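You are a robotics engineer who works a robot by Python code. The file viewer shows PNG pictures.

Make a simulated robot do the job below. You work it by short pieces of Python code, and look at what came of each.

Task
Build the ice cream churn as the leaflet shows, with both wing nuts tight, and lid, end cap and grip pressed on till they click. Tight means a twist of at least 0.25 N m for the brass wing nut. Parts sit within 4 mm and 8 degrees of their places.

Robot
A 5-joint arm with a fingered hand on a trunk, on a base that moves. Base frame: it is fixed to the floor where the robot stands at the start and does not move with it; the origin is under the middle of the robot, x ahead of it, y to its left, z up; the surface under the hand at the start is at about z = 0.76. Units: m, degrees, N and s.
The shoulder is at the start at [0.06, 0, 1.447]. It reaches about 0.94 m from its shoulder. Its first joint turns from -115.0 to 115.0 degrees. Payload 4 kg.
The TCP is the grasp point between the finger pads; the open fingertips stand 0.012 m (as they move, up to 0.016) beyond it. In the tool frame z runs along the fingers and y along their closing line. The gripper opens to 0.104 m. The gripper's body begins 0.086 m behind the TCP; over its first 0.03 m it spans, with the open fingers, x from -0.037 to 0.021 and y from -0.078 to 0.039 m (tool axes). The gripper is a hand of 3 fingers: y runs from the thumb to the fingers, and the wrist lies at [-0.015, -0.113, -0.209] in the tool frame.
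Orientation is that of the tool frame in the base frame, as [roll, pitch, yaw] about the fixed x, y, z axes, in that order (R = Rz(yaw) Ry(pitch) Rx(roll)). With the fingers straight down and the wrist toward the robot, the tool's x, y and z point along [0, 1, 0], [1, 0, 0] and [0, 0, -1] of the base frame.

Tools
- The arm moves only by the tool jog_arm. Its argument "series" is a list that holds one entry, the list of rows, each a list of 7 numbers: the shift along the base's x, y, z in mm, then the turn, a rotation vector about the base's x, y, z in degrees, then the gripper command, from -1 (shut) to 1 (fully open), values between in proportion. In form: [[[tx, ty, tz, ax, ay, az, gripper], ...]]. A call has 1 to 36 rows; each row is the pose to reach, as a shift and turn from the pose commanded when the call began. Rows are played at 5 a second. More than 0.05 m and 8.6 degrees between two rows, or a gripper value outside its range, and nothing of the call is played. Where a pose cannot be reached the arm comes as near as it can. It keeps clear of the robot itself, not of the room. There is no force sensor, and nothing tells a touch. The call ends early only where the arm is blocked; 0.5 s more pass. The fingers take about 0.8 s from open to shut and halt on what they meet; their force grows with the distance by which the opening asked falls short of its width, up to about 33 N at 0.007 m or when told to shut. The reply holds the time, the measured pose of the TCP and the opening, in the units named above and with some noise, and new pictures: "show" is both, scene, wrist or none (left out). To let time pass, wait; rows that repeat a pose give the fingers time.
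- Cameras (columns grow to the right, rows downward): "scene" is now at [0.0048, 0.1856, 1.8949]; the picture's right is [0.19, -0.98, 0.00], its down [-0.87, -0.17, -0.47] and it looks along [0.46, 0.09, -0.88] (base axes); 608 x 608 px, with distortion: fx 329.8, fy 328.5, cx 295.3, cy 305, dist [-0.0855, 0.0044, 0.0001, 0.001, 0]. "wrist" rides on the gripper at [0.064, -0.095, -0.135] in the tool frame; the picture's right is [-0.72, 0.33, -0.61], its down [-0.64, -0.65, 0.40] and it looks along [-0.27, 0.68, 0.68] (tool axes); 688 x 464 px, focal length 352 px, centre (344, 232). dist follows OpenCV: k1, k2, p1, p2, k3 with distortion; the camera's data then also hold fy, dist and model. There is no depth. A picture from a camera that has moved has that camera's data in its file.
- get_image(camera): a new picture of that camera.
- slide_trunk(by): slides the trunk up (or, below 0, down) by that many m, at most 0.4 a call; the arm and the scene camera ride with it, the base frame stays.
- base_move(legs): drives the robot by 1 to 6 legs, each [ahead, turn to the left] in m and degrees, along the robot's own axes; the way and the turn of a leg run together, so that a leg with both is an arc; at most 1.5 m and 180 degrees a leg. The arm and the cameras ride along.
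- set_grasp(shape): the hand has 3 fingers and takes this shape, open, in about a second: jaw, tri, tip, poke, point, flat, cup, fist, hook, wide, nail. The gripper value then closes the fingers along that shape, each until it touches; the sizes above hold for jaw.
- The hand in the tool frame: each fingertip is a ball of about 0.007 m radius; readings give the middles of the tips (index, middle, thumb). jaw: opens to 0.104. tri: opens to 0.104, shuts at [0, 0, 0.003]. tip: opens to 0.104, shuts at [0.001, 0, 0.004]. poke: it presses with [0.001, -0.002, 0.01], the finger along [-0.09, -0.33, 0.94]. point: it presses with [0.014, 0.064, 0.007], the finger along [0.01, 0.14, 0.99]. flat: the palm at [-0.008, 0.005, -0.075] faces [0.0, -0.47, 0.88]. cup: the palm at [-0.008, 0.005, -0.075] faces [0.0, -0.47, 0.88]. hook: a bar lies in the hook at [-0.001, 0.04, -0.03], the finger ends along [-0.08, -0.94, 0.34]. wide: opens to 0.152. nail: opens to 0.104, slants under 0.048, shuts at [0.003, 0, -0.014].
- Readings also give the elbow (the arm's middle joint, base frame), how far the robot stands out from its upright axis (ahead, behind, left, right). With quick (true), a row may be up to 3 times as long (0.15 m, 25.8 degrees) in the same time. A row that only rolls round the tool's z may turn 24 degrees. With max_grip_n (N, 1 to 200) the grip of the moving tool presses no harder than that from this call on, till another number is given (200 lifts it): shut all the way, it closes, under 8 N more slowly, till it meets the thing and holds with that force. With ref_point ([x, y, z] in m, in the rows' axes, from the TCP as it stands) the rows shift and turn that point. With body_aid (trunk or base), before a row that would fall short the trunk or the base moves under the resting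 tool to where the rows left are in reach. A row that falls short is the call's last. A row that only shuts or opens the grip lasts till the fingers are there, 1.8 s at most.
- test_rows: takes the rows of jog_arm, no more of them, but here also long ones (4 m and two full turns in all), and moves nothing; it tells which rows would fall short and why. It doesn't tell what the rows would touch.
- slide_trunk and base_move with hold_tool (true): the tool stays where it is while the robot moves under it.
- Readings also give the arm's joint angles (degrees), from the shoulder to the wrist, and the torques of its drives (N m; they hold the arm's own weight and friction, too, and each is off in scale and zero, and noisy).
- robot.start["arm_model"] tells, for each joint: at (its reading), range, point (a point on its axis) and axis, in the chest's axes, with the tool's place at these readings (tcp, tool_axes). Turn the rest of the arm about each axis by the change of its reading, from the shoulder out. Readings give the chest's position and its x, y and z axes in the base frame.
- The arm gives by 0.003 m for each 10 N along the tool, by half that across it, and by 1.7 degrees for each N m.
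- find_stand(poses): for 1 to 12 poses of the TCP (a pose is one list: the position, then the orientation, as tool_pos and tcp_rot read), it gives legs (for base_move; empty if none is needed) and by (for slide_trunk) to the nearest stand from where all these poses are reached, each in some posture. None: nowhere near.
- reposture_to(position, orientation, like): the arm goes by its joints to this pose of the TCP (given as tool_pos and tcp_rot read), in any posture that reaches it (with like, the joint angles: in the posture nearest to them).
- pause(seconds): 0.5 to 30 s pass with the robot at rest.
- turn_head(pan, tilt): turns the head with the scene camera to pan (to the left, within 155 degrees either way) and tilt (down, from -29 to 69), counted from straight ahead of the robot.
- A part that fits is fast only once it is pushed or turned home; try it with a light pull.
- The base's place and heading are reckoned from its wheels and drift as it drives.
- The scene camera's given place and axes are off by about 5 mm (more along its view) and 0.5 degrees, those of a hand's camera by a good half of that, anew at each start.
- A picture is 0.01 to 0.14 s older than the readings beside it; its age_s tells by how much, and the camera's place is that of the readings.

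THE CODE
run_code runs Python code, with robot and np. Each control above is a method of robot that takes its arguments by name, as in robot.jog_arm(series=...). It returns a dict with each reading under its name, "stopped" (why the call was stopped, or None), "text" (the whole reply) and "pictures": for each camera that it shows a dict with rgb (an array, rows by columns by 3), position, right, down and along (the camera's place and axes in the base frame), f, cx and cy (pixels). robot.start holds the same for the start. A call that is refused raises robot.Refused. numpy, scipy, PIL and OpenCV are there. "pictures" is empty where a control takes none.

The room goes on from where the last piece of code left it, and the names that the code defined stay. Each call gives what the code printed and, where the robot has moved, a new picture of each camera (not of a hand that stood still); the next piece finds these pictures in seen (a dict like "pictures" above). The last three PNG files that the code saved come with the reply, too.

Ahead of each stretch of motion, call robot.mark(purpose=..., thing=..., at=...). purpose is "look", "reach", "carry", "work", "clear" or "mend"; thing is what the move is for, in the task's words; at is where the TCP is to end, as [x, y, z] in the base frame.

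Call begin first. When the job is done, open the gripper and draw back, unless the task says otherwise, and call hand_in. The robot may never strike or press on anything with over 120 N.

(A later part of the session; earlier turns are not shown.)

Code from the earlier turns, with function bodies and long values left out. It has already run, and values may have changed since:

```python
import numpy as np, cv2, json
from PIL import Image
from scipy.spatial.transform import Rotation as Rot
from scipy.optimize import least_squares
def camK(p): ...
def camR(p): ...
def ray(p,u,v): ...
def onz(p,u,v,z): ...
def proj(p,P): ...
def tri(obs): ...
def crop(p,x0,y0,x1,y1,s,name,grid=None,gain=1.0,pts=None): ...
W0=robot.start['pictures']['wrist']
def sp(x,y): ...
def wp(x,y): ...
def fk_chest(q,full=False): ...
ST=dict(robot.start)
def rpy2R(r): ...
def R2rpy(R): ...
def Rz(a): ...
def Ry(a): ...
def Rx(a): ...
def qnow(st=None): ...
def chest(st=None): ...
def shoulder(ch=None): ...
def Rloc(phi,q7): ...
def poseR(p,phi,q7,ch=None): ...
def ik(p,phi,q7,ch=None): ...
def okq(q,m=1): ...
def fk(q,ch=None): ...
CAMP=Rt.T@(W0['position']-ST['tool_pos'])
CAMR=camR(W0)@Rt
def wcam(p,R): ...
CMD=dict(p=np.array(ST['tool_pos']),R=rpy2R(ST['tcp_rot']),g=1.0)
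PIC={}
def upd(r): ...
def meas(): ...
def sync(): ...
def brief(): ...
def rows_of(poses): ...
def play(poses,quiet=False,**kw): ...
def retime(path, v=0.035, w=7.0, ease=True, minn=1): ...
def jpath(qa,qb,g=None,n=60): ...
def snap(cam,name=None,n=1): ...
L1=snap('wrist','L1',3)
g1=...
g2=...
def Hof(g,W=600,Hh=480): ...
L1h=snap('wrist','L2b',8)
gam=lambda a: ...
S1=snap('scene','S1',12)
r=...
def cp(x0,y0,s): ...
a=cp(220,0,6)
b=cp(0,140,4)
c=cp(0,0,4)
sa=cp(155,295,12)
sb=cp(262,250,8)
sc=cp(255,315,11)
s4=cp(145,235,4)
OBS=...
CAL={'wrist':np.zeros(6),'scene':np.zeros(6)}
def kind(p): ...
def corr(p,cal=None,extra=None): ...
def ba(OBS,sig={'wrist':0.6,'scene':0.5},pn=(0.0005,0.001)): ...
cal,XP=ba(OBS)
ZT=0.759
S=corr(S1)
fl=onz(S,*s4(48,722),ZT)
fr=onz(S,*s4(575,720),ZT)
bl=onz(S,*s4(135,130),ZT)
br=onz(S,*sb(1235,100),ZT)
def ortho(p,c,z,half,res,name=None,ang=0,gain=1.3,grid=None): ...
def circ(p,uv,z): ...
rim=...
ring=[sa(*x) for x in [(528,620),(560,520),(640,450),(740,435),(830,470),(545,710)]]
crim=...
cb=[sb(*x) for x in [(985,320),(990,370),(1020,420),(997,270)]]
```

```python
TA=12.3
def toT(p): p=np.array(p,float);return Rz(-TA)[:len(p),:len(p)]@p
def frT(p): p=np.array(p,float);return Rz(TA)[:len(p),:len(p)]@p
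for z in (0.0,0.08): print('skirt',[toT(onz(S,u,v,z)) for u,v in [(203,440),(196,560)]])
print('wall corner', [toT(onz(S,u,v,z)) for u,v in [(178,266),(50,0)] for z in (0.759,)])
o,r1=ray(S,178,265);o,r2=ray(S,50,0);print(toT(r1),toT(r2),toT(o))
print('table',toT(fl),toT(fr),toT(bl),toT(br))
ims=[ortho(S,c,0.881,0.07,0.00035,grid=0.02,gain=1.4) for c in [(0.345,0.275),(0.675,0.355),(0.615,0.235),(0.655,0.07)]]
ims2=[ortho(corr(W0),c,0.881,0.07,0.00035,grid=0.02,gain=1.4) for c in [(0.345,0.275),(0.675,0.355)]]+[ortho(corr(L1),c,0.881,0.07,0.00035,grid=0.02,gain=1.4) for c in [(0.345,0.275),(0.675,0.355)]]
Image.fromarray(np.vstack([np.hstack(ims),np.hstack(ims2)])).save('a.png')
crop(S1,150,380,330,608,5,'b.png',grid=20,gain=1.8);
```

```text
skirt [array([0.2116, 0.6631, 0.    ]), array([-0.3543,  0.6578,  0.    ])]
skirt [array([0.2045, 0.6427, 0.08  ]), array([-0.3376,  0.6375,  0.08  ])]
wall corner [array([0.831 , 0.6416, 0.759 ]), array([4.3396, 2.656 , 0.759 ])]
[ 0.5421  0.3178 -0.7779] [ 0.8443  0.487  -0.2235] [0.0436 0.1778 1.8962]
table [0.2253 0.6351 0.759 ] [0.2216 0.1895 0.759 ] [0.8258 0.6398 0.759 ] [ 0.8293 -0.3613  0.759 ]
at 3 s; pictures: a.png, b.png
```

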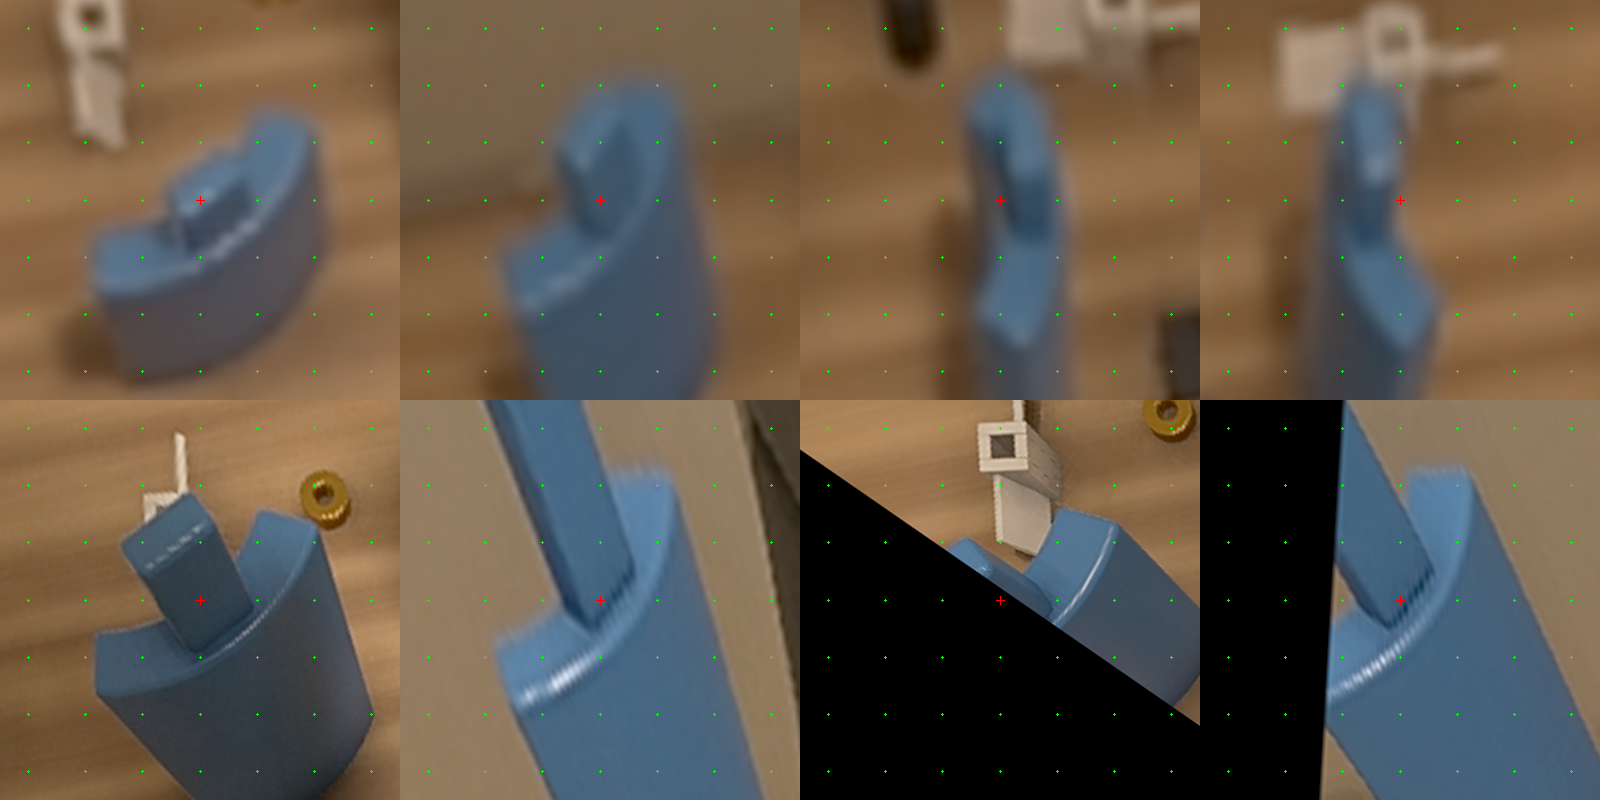

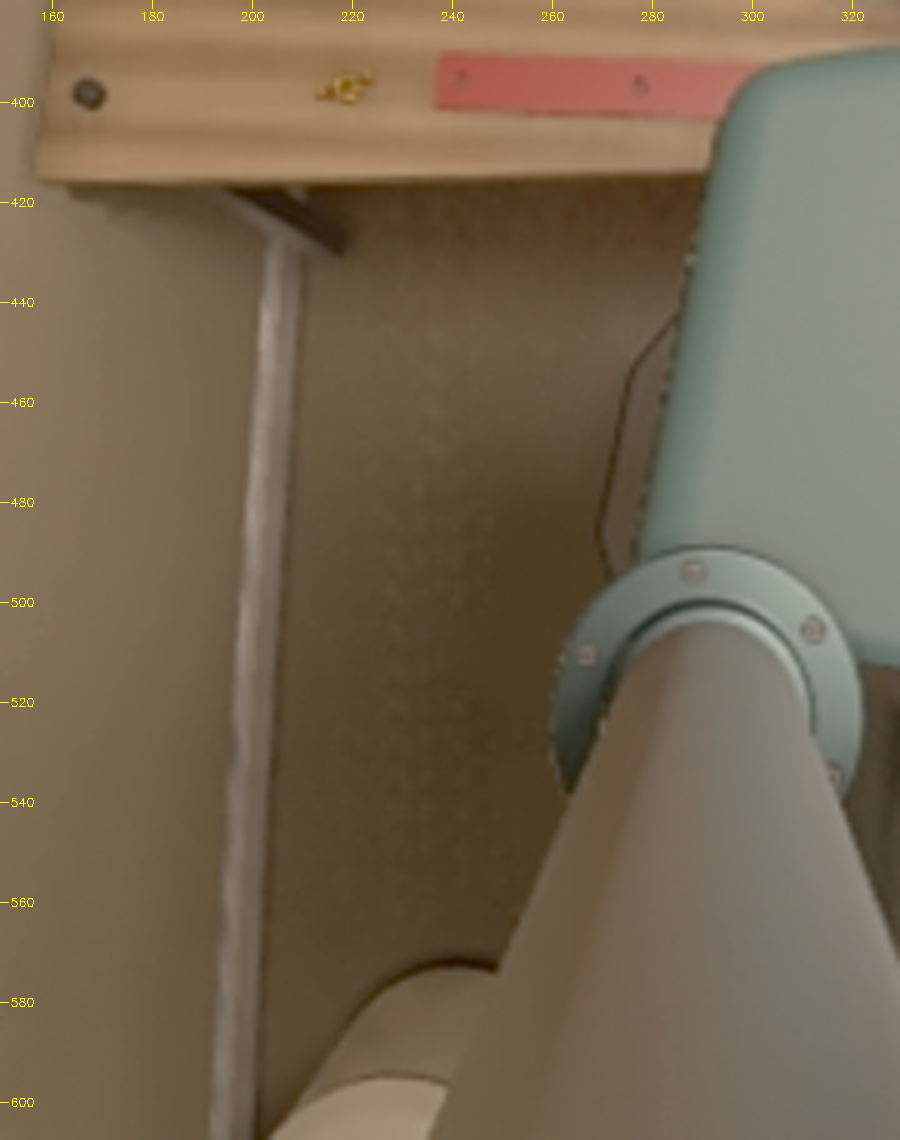

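```python
def phi_q7(R=None,ch=None):
    q=qnow();return 180-q[1:4].sum(),q[4]
CUR=dict(phi=37.0,q7=0.0)
def blend(W,rad=0.05,n=24):
    W=[np.array(w,float) for w in W];out=[W[0]]
    for i in range(1,len(W)):
        a,b=out[-1],W[i]
        if i==len(W)-1: out+=[a+(b-a)*t for t in np.linspace(0,1,n)[1:]];break
        c=W[i+1];r=rad[i-1] if hasattr(rad,'__len__') else rad
        la=np.linalg.norm((b-a)[:3])+1e-9;lc=np.linalg.norm((c-b)[:3])+1e-9
        s=b+(a-b)*min(r/la,0.999);e=b+(c-b)*min(r/lc,0.5)
        out+=[a+(s-a)*t for t in np.linspace(0,1,n)[1:]]+[(1-t)**2*s+2*t*(1-t)*b+t*t*e for t in np.linspace(0,1,n)[1:]]
    return out
def W_(p,phi=None,q7=None,g=None): return (p,phi,q7,g)
def cpath(wps,rad=0.05):
    cur=[*CMD['p'],CUR['phi'],CUR['q7'],CMD['g']];W=[cur]
    for w in wps:
        if not isinstance(w,tuple): w=(w,None,None,None)
        W.append([*w[0],*[W[-1][3+i] if w[1+i] is None else w[1+i] for i in range(3)]])
    D=blend(W,rad)
    for d in D[::3]+[D[-1]]:
        q=ik(d[:3],d[3],d[4])
        if not okq(q,0.2): print('IK?',d,q);raise RuntimeError('ik')
    return [(d[:3],poseR(d[:3],d[3],d[4])[0],d[5]) for d in D],W[-1]
def go(wps,rad=0.05,v=0.035,w=7.0,test=False,ease=True,hold=0,**kw):
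    path,end=cpath(wps,rad);rows=retime(path,v,w,ease);rows+=[rows[-1]]*hold
    if test: print(len(rows),robot.test_rows(series=[rows_of(rows[:36])])['text']);return rows
    try: return play(rows,**kw)
    finally: CUR['phi'],CUR['q7']=end[3],end[4]
def shape(s):
    r=robot.set_grasp(shape=s);upd(r);CMD['g']=1.0;print(s,ST['width'],ST['fingertips'])
CAN=np.array([0.712,-0.105,0.905])
wps=[np.array([0.38,-0.07,1.10]),np.array([0.64,-0.095,1.10]),np.array([0.712,-0.105,0.985])]
go(wps,test=True)
robot.mark(purpose='reach',thing='can',at=[0.712,-0.105,0.89])
shape('wide')
go(wps,rad=0.06)
P=snap('wrist','C1',2)
crop(P,0,0,688,464,2,'a.png',grid=20,gain=1.3);
```

```text
IK? [ 0.372  -0.0709  1.0672 37.      0.      1.    ] [ 15.4759  52.7956 147.2716 -57.0671   0.    ]
Traceback (most recent call last):
  File "code12", line 35, in <module>
    go(wps,test=True)
    ~~^^^^^^^^^^^^^^^
  File "code12", line 27, in go
    path,end=cpath(wps,rad);rows=retime(path,v,w,ease);rows+=[rows[-1]]*hold
             ~~~~~^^^^^^^^^
  File "code12", line 24, in cpath
    if not okq(q,0.2): print('IK?',d,q);raise RuntimeError('ik')
                                        ^^^^^^^^^^^^^^^^^^^^^^^^
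RuntimeError: ik
at 3 s; pictures: none, as the robot has not moved
```

```python
wps=[np.array([0.44,-0.075,1.10]),np.array([0.65,-0.095,1.10]),np.array([0.712,-0.105,0.985])]
go(wps,test=True)
robot.mark(purpose='reach',thing='can',at=[0.712,-0.105,0.89])
shape('wide')
go(wps,rad=0.06)
P=snap('wrist','C1',2)
crop(P,0,0,688,464,2,'a.png',grid=20,gain=1.3);
```

```text
14 every row is in reach
fingertips at the last pose, as now bent (base frame): [[0.77, -0.109, 0.982], [0.768, -0.126, 0.981], [0.654, -0.094, 0.983]]
wide 0.1504 [[0.006, 0.0823, -0.0147], [-0.0112, 0.0805, -0.0129], [0.0004, -0.0837, -0.0144]]
t 7.4 tcp [ 0.7115 -0.1056  0.9843] err mm [-0.5 -0.6 -0.7] rot [-0.1  0.1 -0.2] w 0.1516 q [10.5 77.7 72.7 -7.3  0. ] phi 36.9 tq [  0.79 -21.66  -3.31  -0.77   0.01] ch [-0.0003, -0.0003, 1.4471] stop None
at 7 s; pictures: scene, wrist, a.png
```

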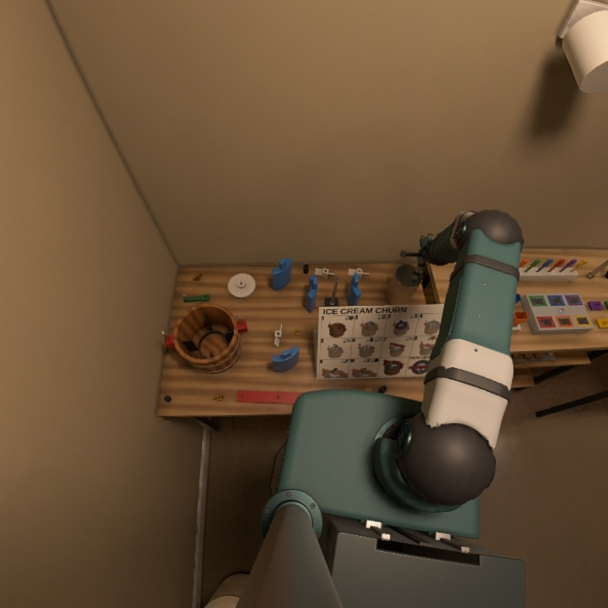

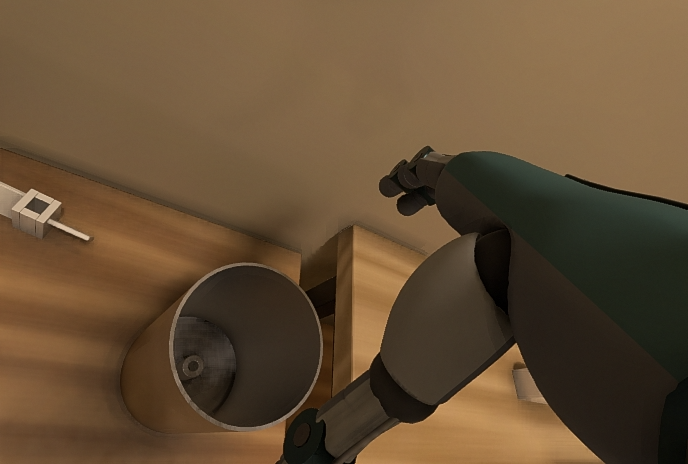

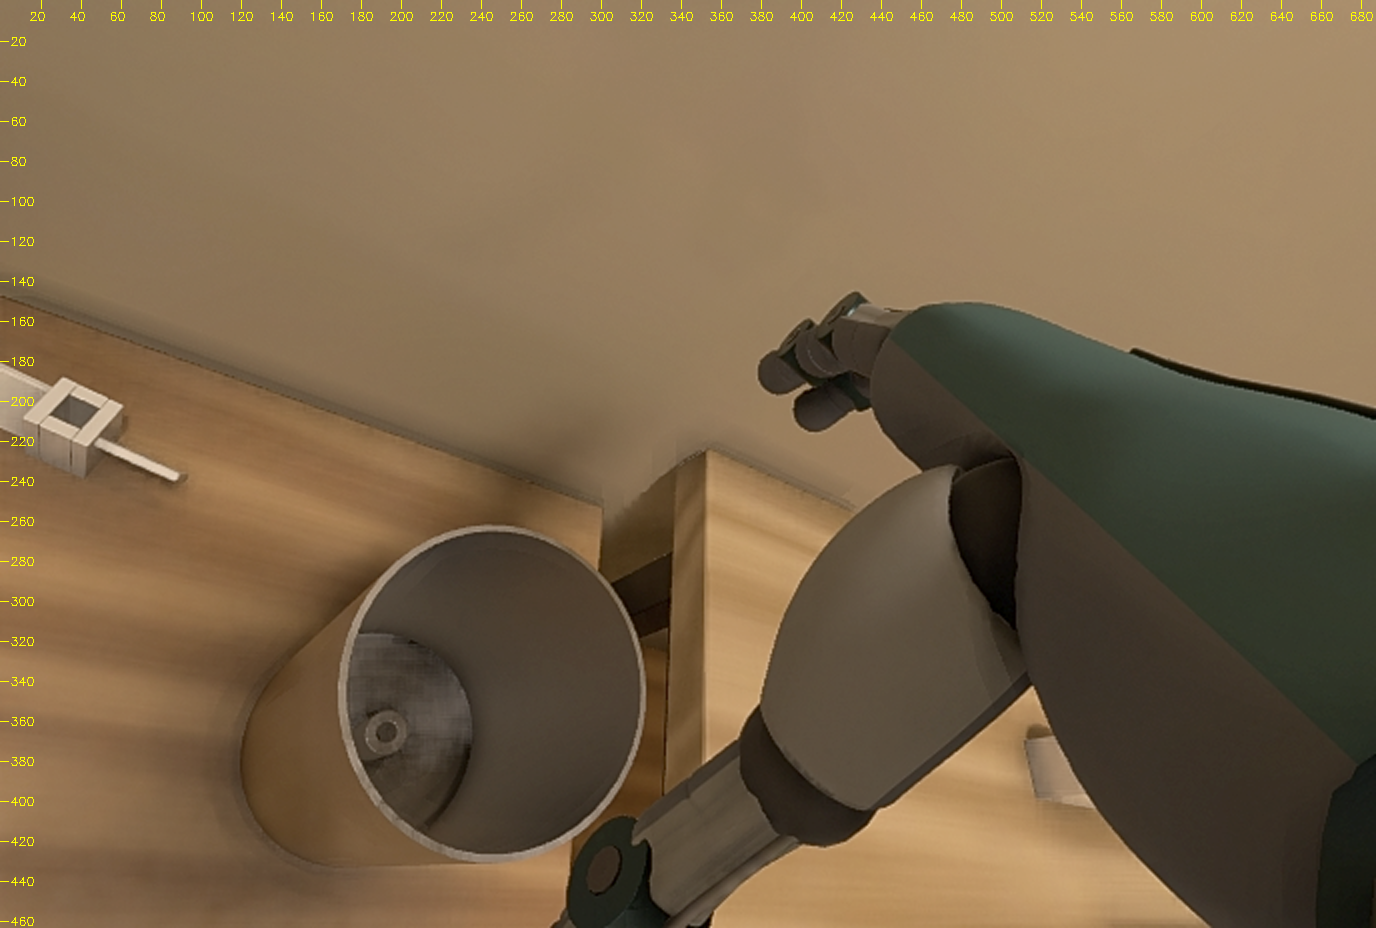

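```python
from scipy.ndimage import map_coordinates,gaussian_filter
def edgesnap(p,uv,nrm,rng=4,sm=0.7,pol=0):
    im=gaussian_filter(p['rgb'].astype(float),(sm,sm,0));t=np.arange(-rng,rng+.01,0.25)
    U=uv[:,None,:]+t[None,:,None]*nrm[:,None,:]
    V=np.stack([map_coordinates(im[...,c],[U[...,1],U[...,0]],order=3,mode='nearest') for c in range(3)],-1)
    G=np.gradient(V,axis=1)
    M=np.linalg.norm(G,axis=2) if pol==0 else pol*G.sum(2)
    M=M*np.exp(-0.5*(t/(rng*1.2))**2);i=np.clip(M.argmax(1),1,len(t)-2);k=np.arange(len(uv))
    a,b,c=M[k,i-1],M[k,i],M[k,i+1];d=np.clip(0.5*(a-c)/(a-2*b+c-1e-9),-1,1)
    return uv+(t[i]+d*.25)[:,None]*nrm,b
def arc(c,r,a0=0,a1=360,n=48,R=None):
    a=np.radians(np.linspace(a0,a1,n,endpoint=(a1-a0)%360!=0));P=np.stack([r*np.cos(a),r*np.sin(a),0*a],1);T=np.stack([-np.sin(a),np.cos(a),0*a],1)
    if R is not None: P=P@R.T;T=T@R.T
    return P+c,T
def seg(a,b,n=8,m=0.12):
    a=np.array(a,float);b=np.array(b,float);return a+(b-a)*np.linspace(m,1-m,n)[:,None],np.tile((b-a)/np.linalg.norm(b-a),(n,1))
def cat(*L): return np.vstack([l[0] for l in L]),np.vstack([l[1] for l in L])
def pn_(p,P,T):
    uv=proj(p,P);t=proj(p,P+T*1e-4)-uv;t/=np.linalg.norm(t,axis=1)[:,None]+1e-12;return uv,np.stack([t[:,1],-t[:,0]],1)
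def efit(items,x0,rngs=(6,3,2,1.5),prior=None,thr=0.35,show=None,s=4,pad=25,gain=1.3):
    # items: (picture, model(x)->(points,tangents), polarity)
    x=np.array(x0,float)
    for rg in rngs:
        D=[]
        for it in items:
            p,m=it[:2];uv,n=pn_(p,*m(x));e,st=edgesnap(p,uv,n,rg,pol=it[2] if len(it)>2 else 0)
            h,w=p['rgb'].shape[:2];ok=(st>thr)&(uv[:,0]>2)&(uv[:,0]<w-3)&(uv[:,1]>2)&(uv[:,1]<h-3);D.append((p,m,e,n,ok))
        def f(x):
            r=[(((proj(p,m(x)[0])-e)*n).sum(1))[ok] for p,m,e,n,ok in D]
            return np.concatenate(r+([prior(x)] if prior else []))
        sol=least_squares(f,x,x_scale='jac',loss='cauchy',f_scale=0.5);x=sol.x
    rms=np.median(np.abs(sol.fun));sd=np.sqrt(np.diag(np.linalg.pinv(sol.jac.T@sol.jac)))*0.5
    print('fit',x,'sd',sd,'med px %.2f'%rms,'n',len(sol.fun))
    if show:
        ims=[];done=[]
        for it in items:
            p=it[0]
            if any(p is d for d in done): continue
            done.append(p);uv=np.vstack([proj(p,i[1](x)[0]) for i in items if i[0] is p]);ims.append(view(p,uv,s,pad,gain))
        H=max(i.shape[0] for i in ims);Image.fromarray(np.hstack([np.pad(i,((0,H-i.shape[0]),(0,4),(0,0))) for i in ims])).save(show)
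    return x
def view(p,uv,s=4,pad=25,gain=1.3,name=None,dots=True):
    h,w=p['rgb'].shape[:2];x0,y0=np.maximum(uv.min(0)-pad,0).astype(int);x1,y1=np.minimum(uv.max(0)+pad,[w,h]).astype(int)
    return crop(p,x0,y0,x1,y1,s,name,grid=10 if s>=5 else 20,gain=gain,pts=uv if dots else None)
C1=corr(PIC['C1'])
up=[wp(*x) for x in [(339,690),(365,595),(430,540),(500,525),(590,565),(644,690),(610,800),(490,862),(380,808)]]
lo=[wp(*x) for x in [(240,760),(250,705),(252,815),(300,860),(340,867)]]
for z in(0.9,0.905,0.91):print(circ(C1,up,z))
print(circ(C1,lo,ZT))
x=efit([(C1,lambda x:arc([x[0],x[1],x[2]],x[3])),(C1,lambda x:arc([x[0],x[1],ZT],x[3],70,190,20))],[*circ(C1,up,0.905)[0][:2],0.905,0.05],rngs=(2,1.5,1.5),show='a.png')
print(onz(C1,*wp(386,732),0.775),np.linalg.norm(onz(C1,*wp(376,732),0.775)-onz(C1,*wp(396,732),0.775)))
print(onz(C1,*wp(73,409),0.791))
crop(C1,0,170,110,250,10,'b.png',grid=10,gain=1.2);crop(C1,170,340,220,390,14,'c.png',grid=10,gain=1.8);
```

```text
(array([ 0.709 , -0.1051,  0.0526]), array([-0.3,  0.4, -0.2,  0.2, -0.1, -0.2,  0.1,  0.2, -0.2]))
(array([ 0.7072, -0.1033,  0.0514]), array([-0.3,  0.4, -0.2,  0.2, -0.1, -0.2,  0.1,  0.2, -0.2]))
(array([ 0.7054, -0.1015,  0.0502]), array([-0.3,  0.4, -0.2,  0.2, -0.1, -0.2,  0.1,  0.2, -0.2]))
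(array([ 0.709 , -0.1033,  0.053 ]), array([-0.5,  0.3,  0.1,  0.5, -0.3]))
fit [ 0.704  -0.1005  0.9135  0.0475] sd [0.0002 0.0002 0.0006 0.0002] med px 0.14 n 68
[ 0.7088 -0.1043  0.775 ] 0.008639106501929898
[0.773  0.0645 0.791 ]
at 7 s; pictures: a.png, b.png, c.png
```

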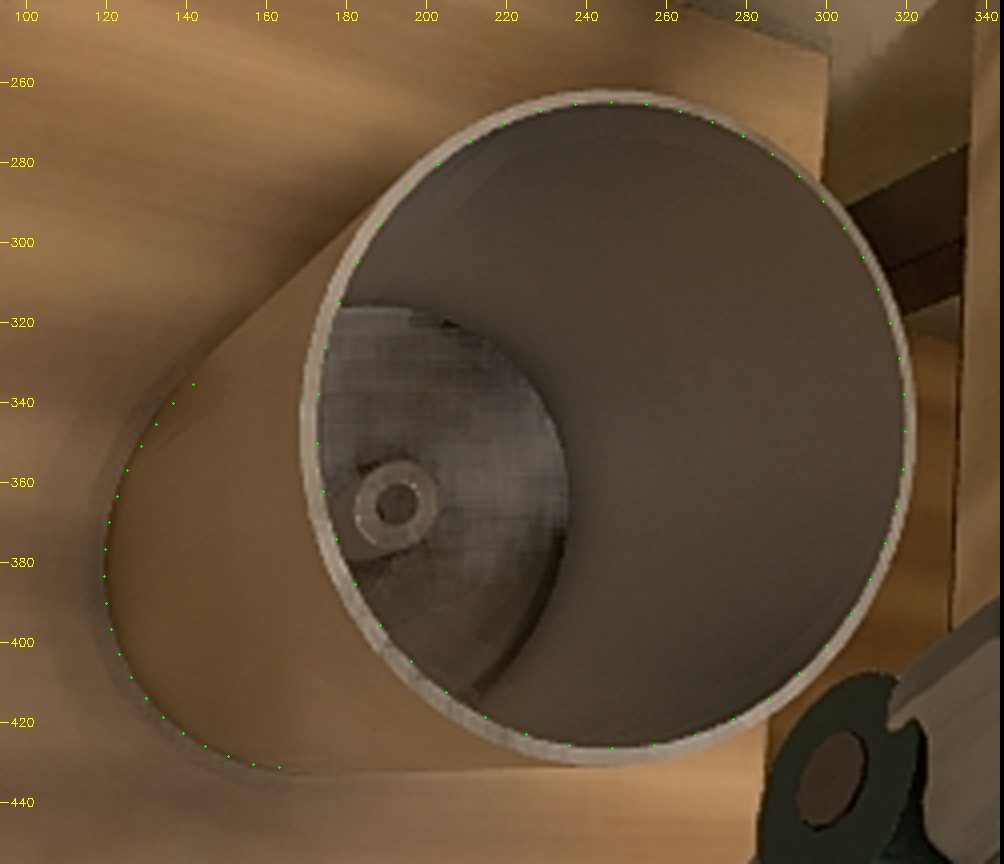

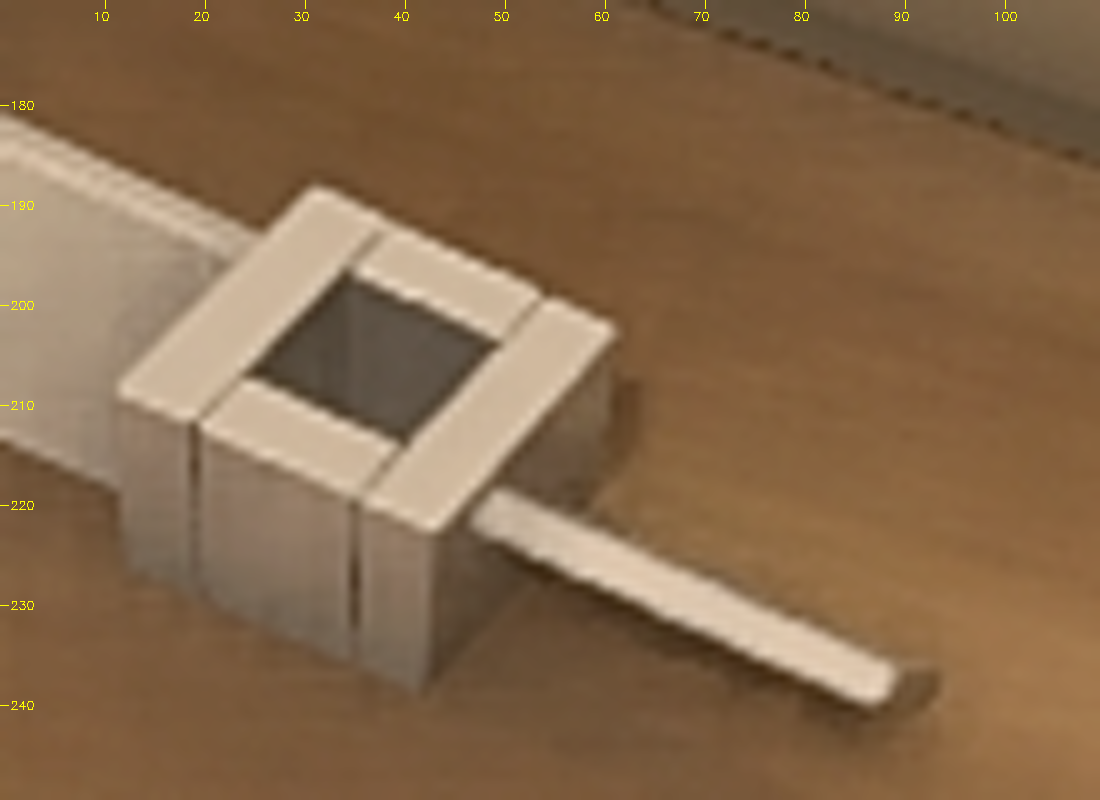

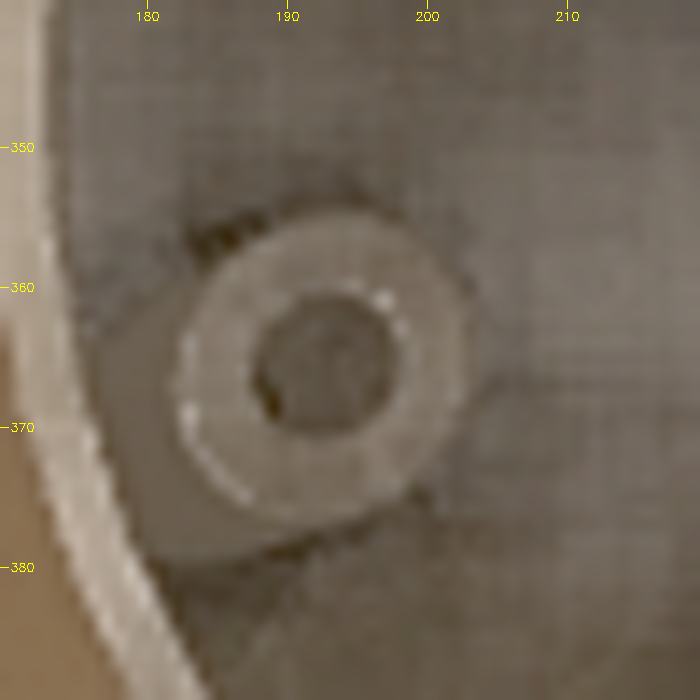

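```python
CAN=np.array([0.709,-0.104,0.900])
def grip(g,n=1,**kw):
    return play([(CMD['p'].copy(),CMD['R'],g)]*n,**kw)
go([W_([0.709,-0.103,0.93],g=0.85),W_([0.709,-0.103,0.886],g=0.75)],rad=0.02,v=0.025)
grip(-1,max_grip_n=25)
print(ST['fingertips'])
P=snap('wrist','C2',2)
crop(P,100,100,560,464,3,'a.png',grid=20,gain=1.3);
```

```text
t 9.1 tcp [ 0.7093 -0.1018  0.8858] err mm [ 0.3  1.2 -0.2] rot [ 0.   0.1 -0.2] w 0.1337 q [10.3 94.3 55.9 -7.1  0.2] phi 36.9 tq [  0.31 -20.98  -4.16  -0.81   0.03] ch [-0.0002, -0.0003, 1.447] stop None
t 10.6 tcp [ 0.7105 -0.1018  0.8878] err mm [1.5 1.2 1.8] rot [ 0.2 -0.1 -0.2] w 0.1056 q [10.3 94.3 55.9 -7.3  0.3] phi 37.1 tq [ -0.03 -18.95  -1.69  -0.06   0.01] ch [-0.0002, -0.0004, 1.4471] stop None
[[0.0065, 0.0626, 0.0006], [-0.0118, 0.0526, 0.0043], [0.0001, -0.0664, -0.0023]]
at 11 s; pictures: scene, wrist, a.png
```

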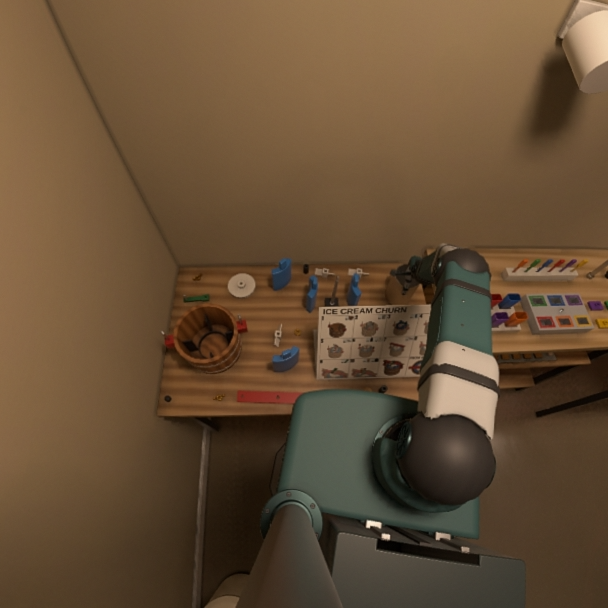

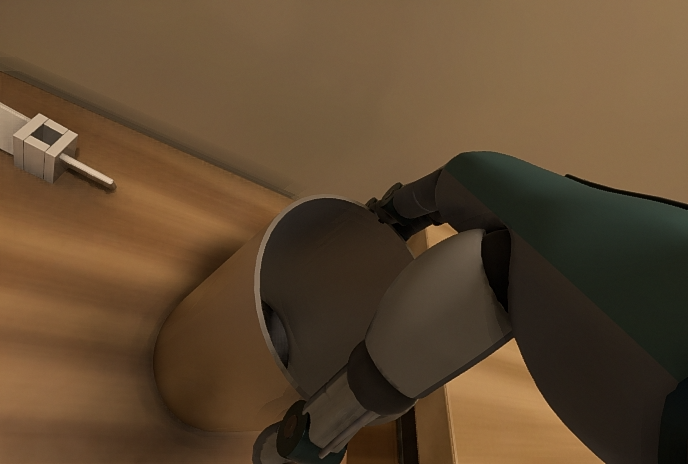

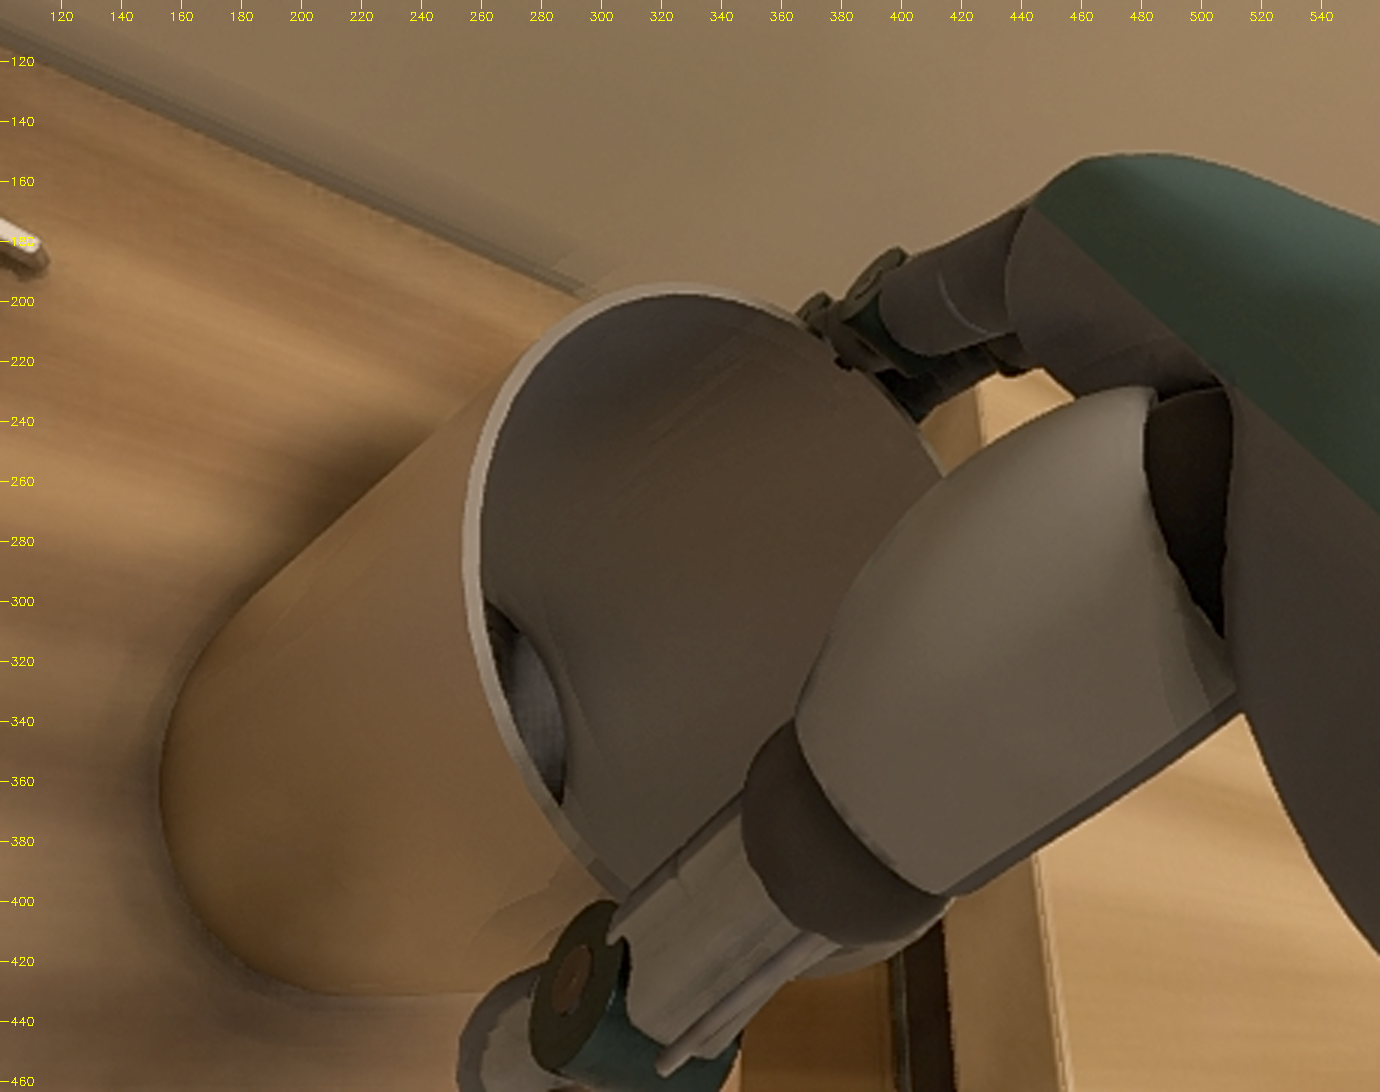

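```python
def tcam(p):
    # the corrected camera in the tool frame
    return corr(dict(p,position=CAMP,right=CAMR[0],down=CAMR[1],along=CAMR[2]))
def Rxy(a,b): return Rot.from_rotvec([a,b,0]).as_matrix()
def canmodel(p,x0,show=None):
    f1=lambda x:arc(x[:3],x[5],-50,80,30,Rxy(x[3],x[4]))
    f2=lambda x:arc(x[:3]+Rxy(x[3],x[4])@[0,0,0.141],x[5]+0.002,-95,10,24,Rxy(x[3],x[4]))
    return efit([(p,f1),(p,f2)],x0,rngs=(10,6,3,2),prior=lambda x:[(x[5]-0.0505)/0.0002],show=show,s=3)
robot.mark(purpose='carry',thing='can',at=[0.36,0.544,0.90])
go([np.array([0.709,-0.103,0.925])],v=0.015)
print(ST['fingertips'])
P=snap('wrist','C3',2)
Image.fromarray(np.hstack([crop(PIC['C2'],130,170,430,464,2.5,None,grid=20,gain=1.4),crop(P,130,170,430,464,2.5,None,grid=20,gain=1.4)])).save('a.png')
```

```text
t 11.8 tcp [ 0.7099 -0.1009  0.9243] err mm [ 0.9  2.1 -0.7] rot [ 0.1 -0.  -0.1] w 0.0899 q [10.2 87.2 64.3 -8.4  0.2] phi 36.9 tq [ -0.03 -23.16  -4.97  -1.06   0.08] ch [0.0002, -0.0004, 1.447] stop None
[[0.0056, 0.0529, 0.0051], [-0.0126, 0.0481, 0.0044], [0.0013, -0.0577, 0.002]]
at 12 s; pictures: scene, wrist, a.png
```

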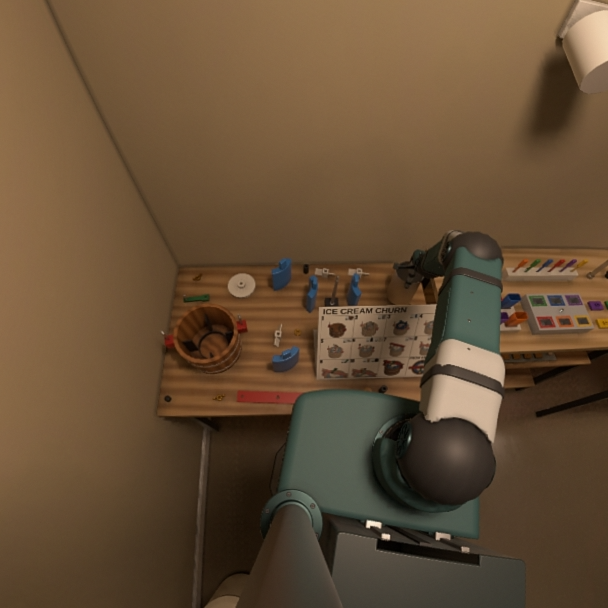

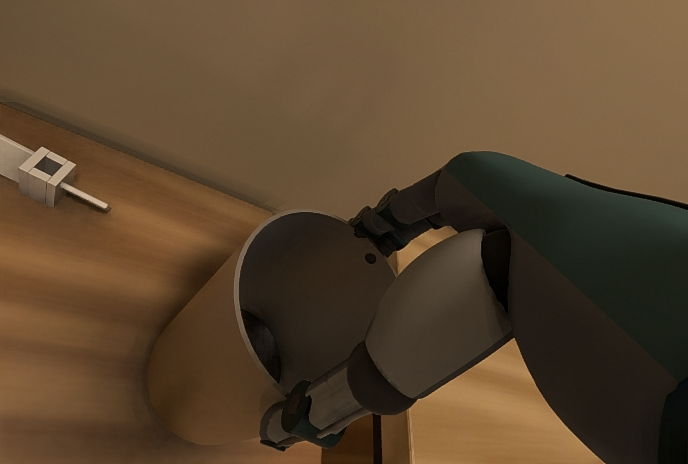

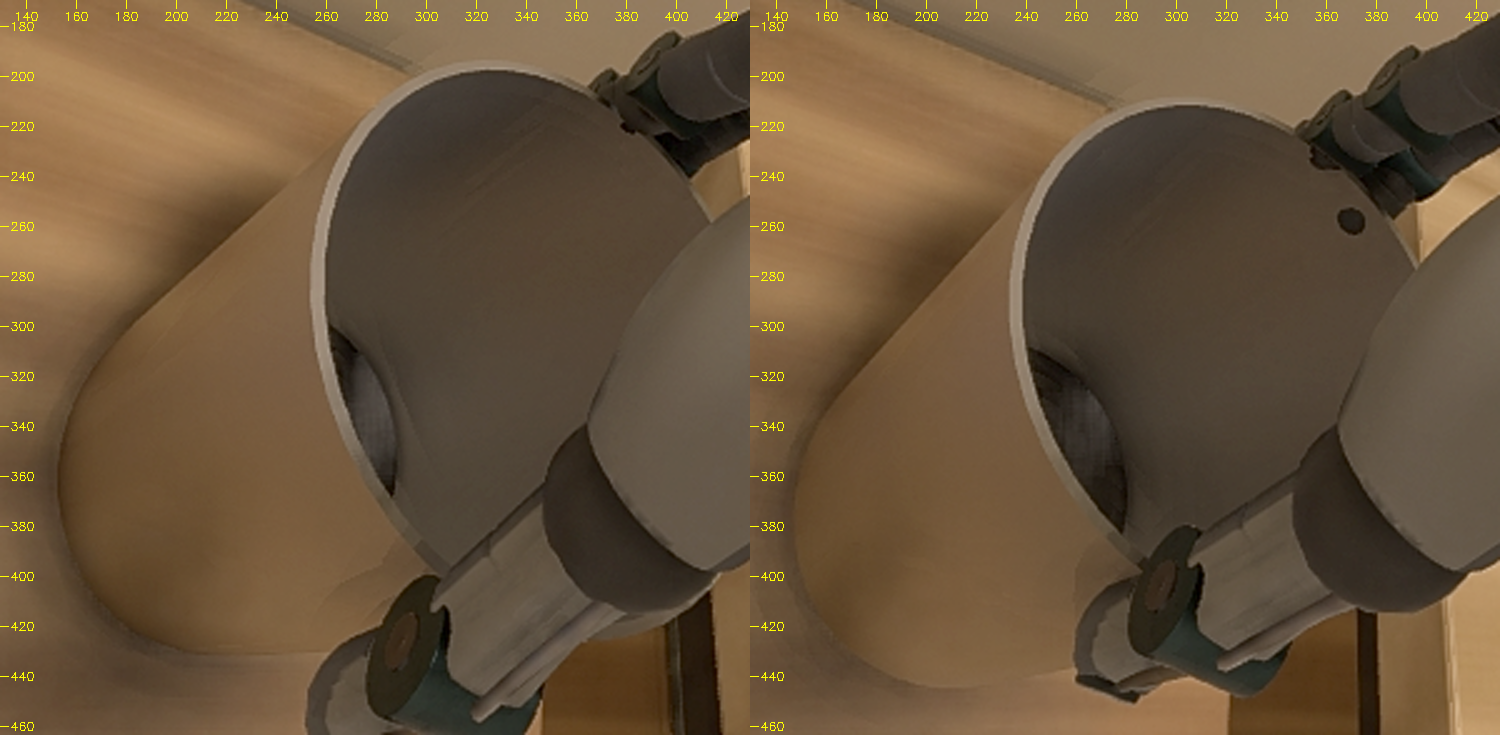

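```python
def canfit(p,up,lo,show):
    # rough start from hand-picked points (inner rim, bottom outline), then edges
    def res(x):
        R=Rxy(x[3],x[4]);r=[]
        for pts,c,rad in((up,x[:3],0.0505),(lo,x[:3]+R@[0,0,0.141],0.0525)):
            for u,v in pts:
                o,d=ray(p,u,v);n=R[:,2];X=o+d*((c-o)@n)/(d@n);r.append(np.linalg.norm(X-c)-rad)
        return np.array(r)
    s=least_squares(res,[0,0,-0.01,0,0]);print(s.x,np.degrees(s.x[3:]),np.round(s.fun*1e3,1),'bottom',s.x[:3]+Rxy(*s.x[3:])@[0,0,0.141]);return s.x
c=cp(130,170,2.5)
x2=canfit(tcam(PIC['C2']),[c(*x) for x in[(325,260),(350,160),(420,85),(490,70),(570,88),(345,410),(400,510),(700,205)]],[c(*x) for x in[(58,470),(80,380),(70,545),(120,620),(190,652)]],None)
x3=canfit(tcam(PIC['C3']),[c(x[0]-750,x[1]) for x in[(1023,290),(1050,190),(1120,120),(1190,105),(1270,122),(1050,420),(1120,530),(1408,245)]],[c(x[0]-750,x[1]) for x in[(795,520),(815,420),(808,590),(860,660),(940,687)]],None)
```

```text
[-0.0005 -0.0033 -0.0178  0.0049  0.0152] [0.2821 0.8689] [ 0.   0.2  0.2 -0.4 -0.5  0.1 -0.4  0.4 -0.1  0.1  0.   0.4 -0.4] bottom [ 0.0016 -0.004   0.1232]
[ 0.0009 -0.0019 -0.0021  0.0578 -0.0299] [ 3.3119 -1.7148] [ 0.6  0.3  0.  -0.5 -0.6 -0.2 -0.5  0.6 -0.4  0.3  0.2  0.6 -0.6] bottom [-0.0033 -0.01    0.1386]
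at 12 s; pictures: none, as the robot has not moved
```

```python
ims=[]
for n in ('L2','C1','C3'):
    p=tcam(PIC[n]);ft=np.array(PIC[n].get('st',robot.start)['fingertips'])
    pts=[]
    for f in ft:
        d=f-p['position'];d/=np.linalg.norm(d);e1=np.cross(d,[0,0,1]);e1/=np.linalg.norm(e1);e2=np.cross(d,e1)
        pts+=[f+0.007*(np.cos(a)*e1+np.sin(a)*e2) for a in np.linspace(0,6.28,24)]
    uv=proj(p,pts);c0=uv[:48].mean(0).astype(int);c1=np.minimum(uv[48:].mean(0).astype(int),[600,424])
    ims.append(np.vstack([crop(p,c0[0]-35,c0[1]-35,c0[0]+45,c0[1]+35,6,None,grid=10,gain=2,pts=uv),crop(p,c1[0]-35,c1[1]-30,c1[0]+45,c1[1]+40,6,None,grid=10,gain=2,pts=uv)]))
Image.fromarray(np.hstack(ims)).save('a.png')
Image.fromarray(np.vstack([crop(PIC['C2'],0,100,130,200,7,None,grid=10),crop(PIC['C3'],0,130,130,230,7,None,grid=10)])).save('b.png')
```

```text
at 12 s; pictures: a.png, b.png
```

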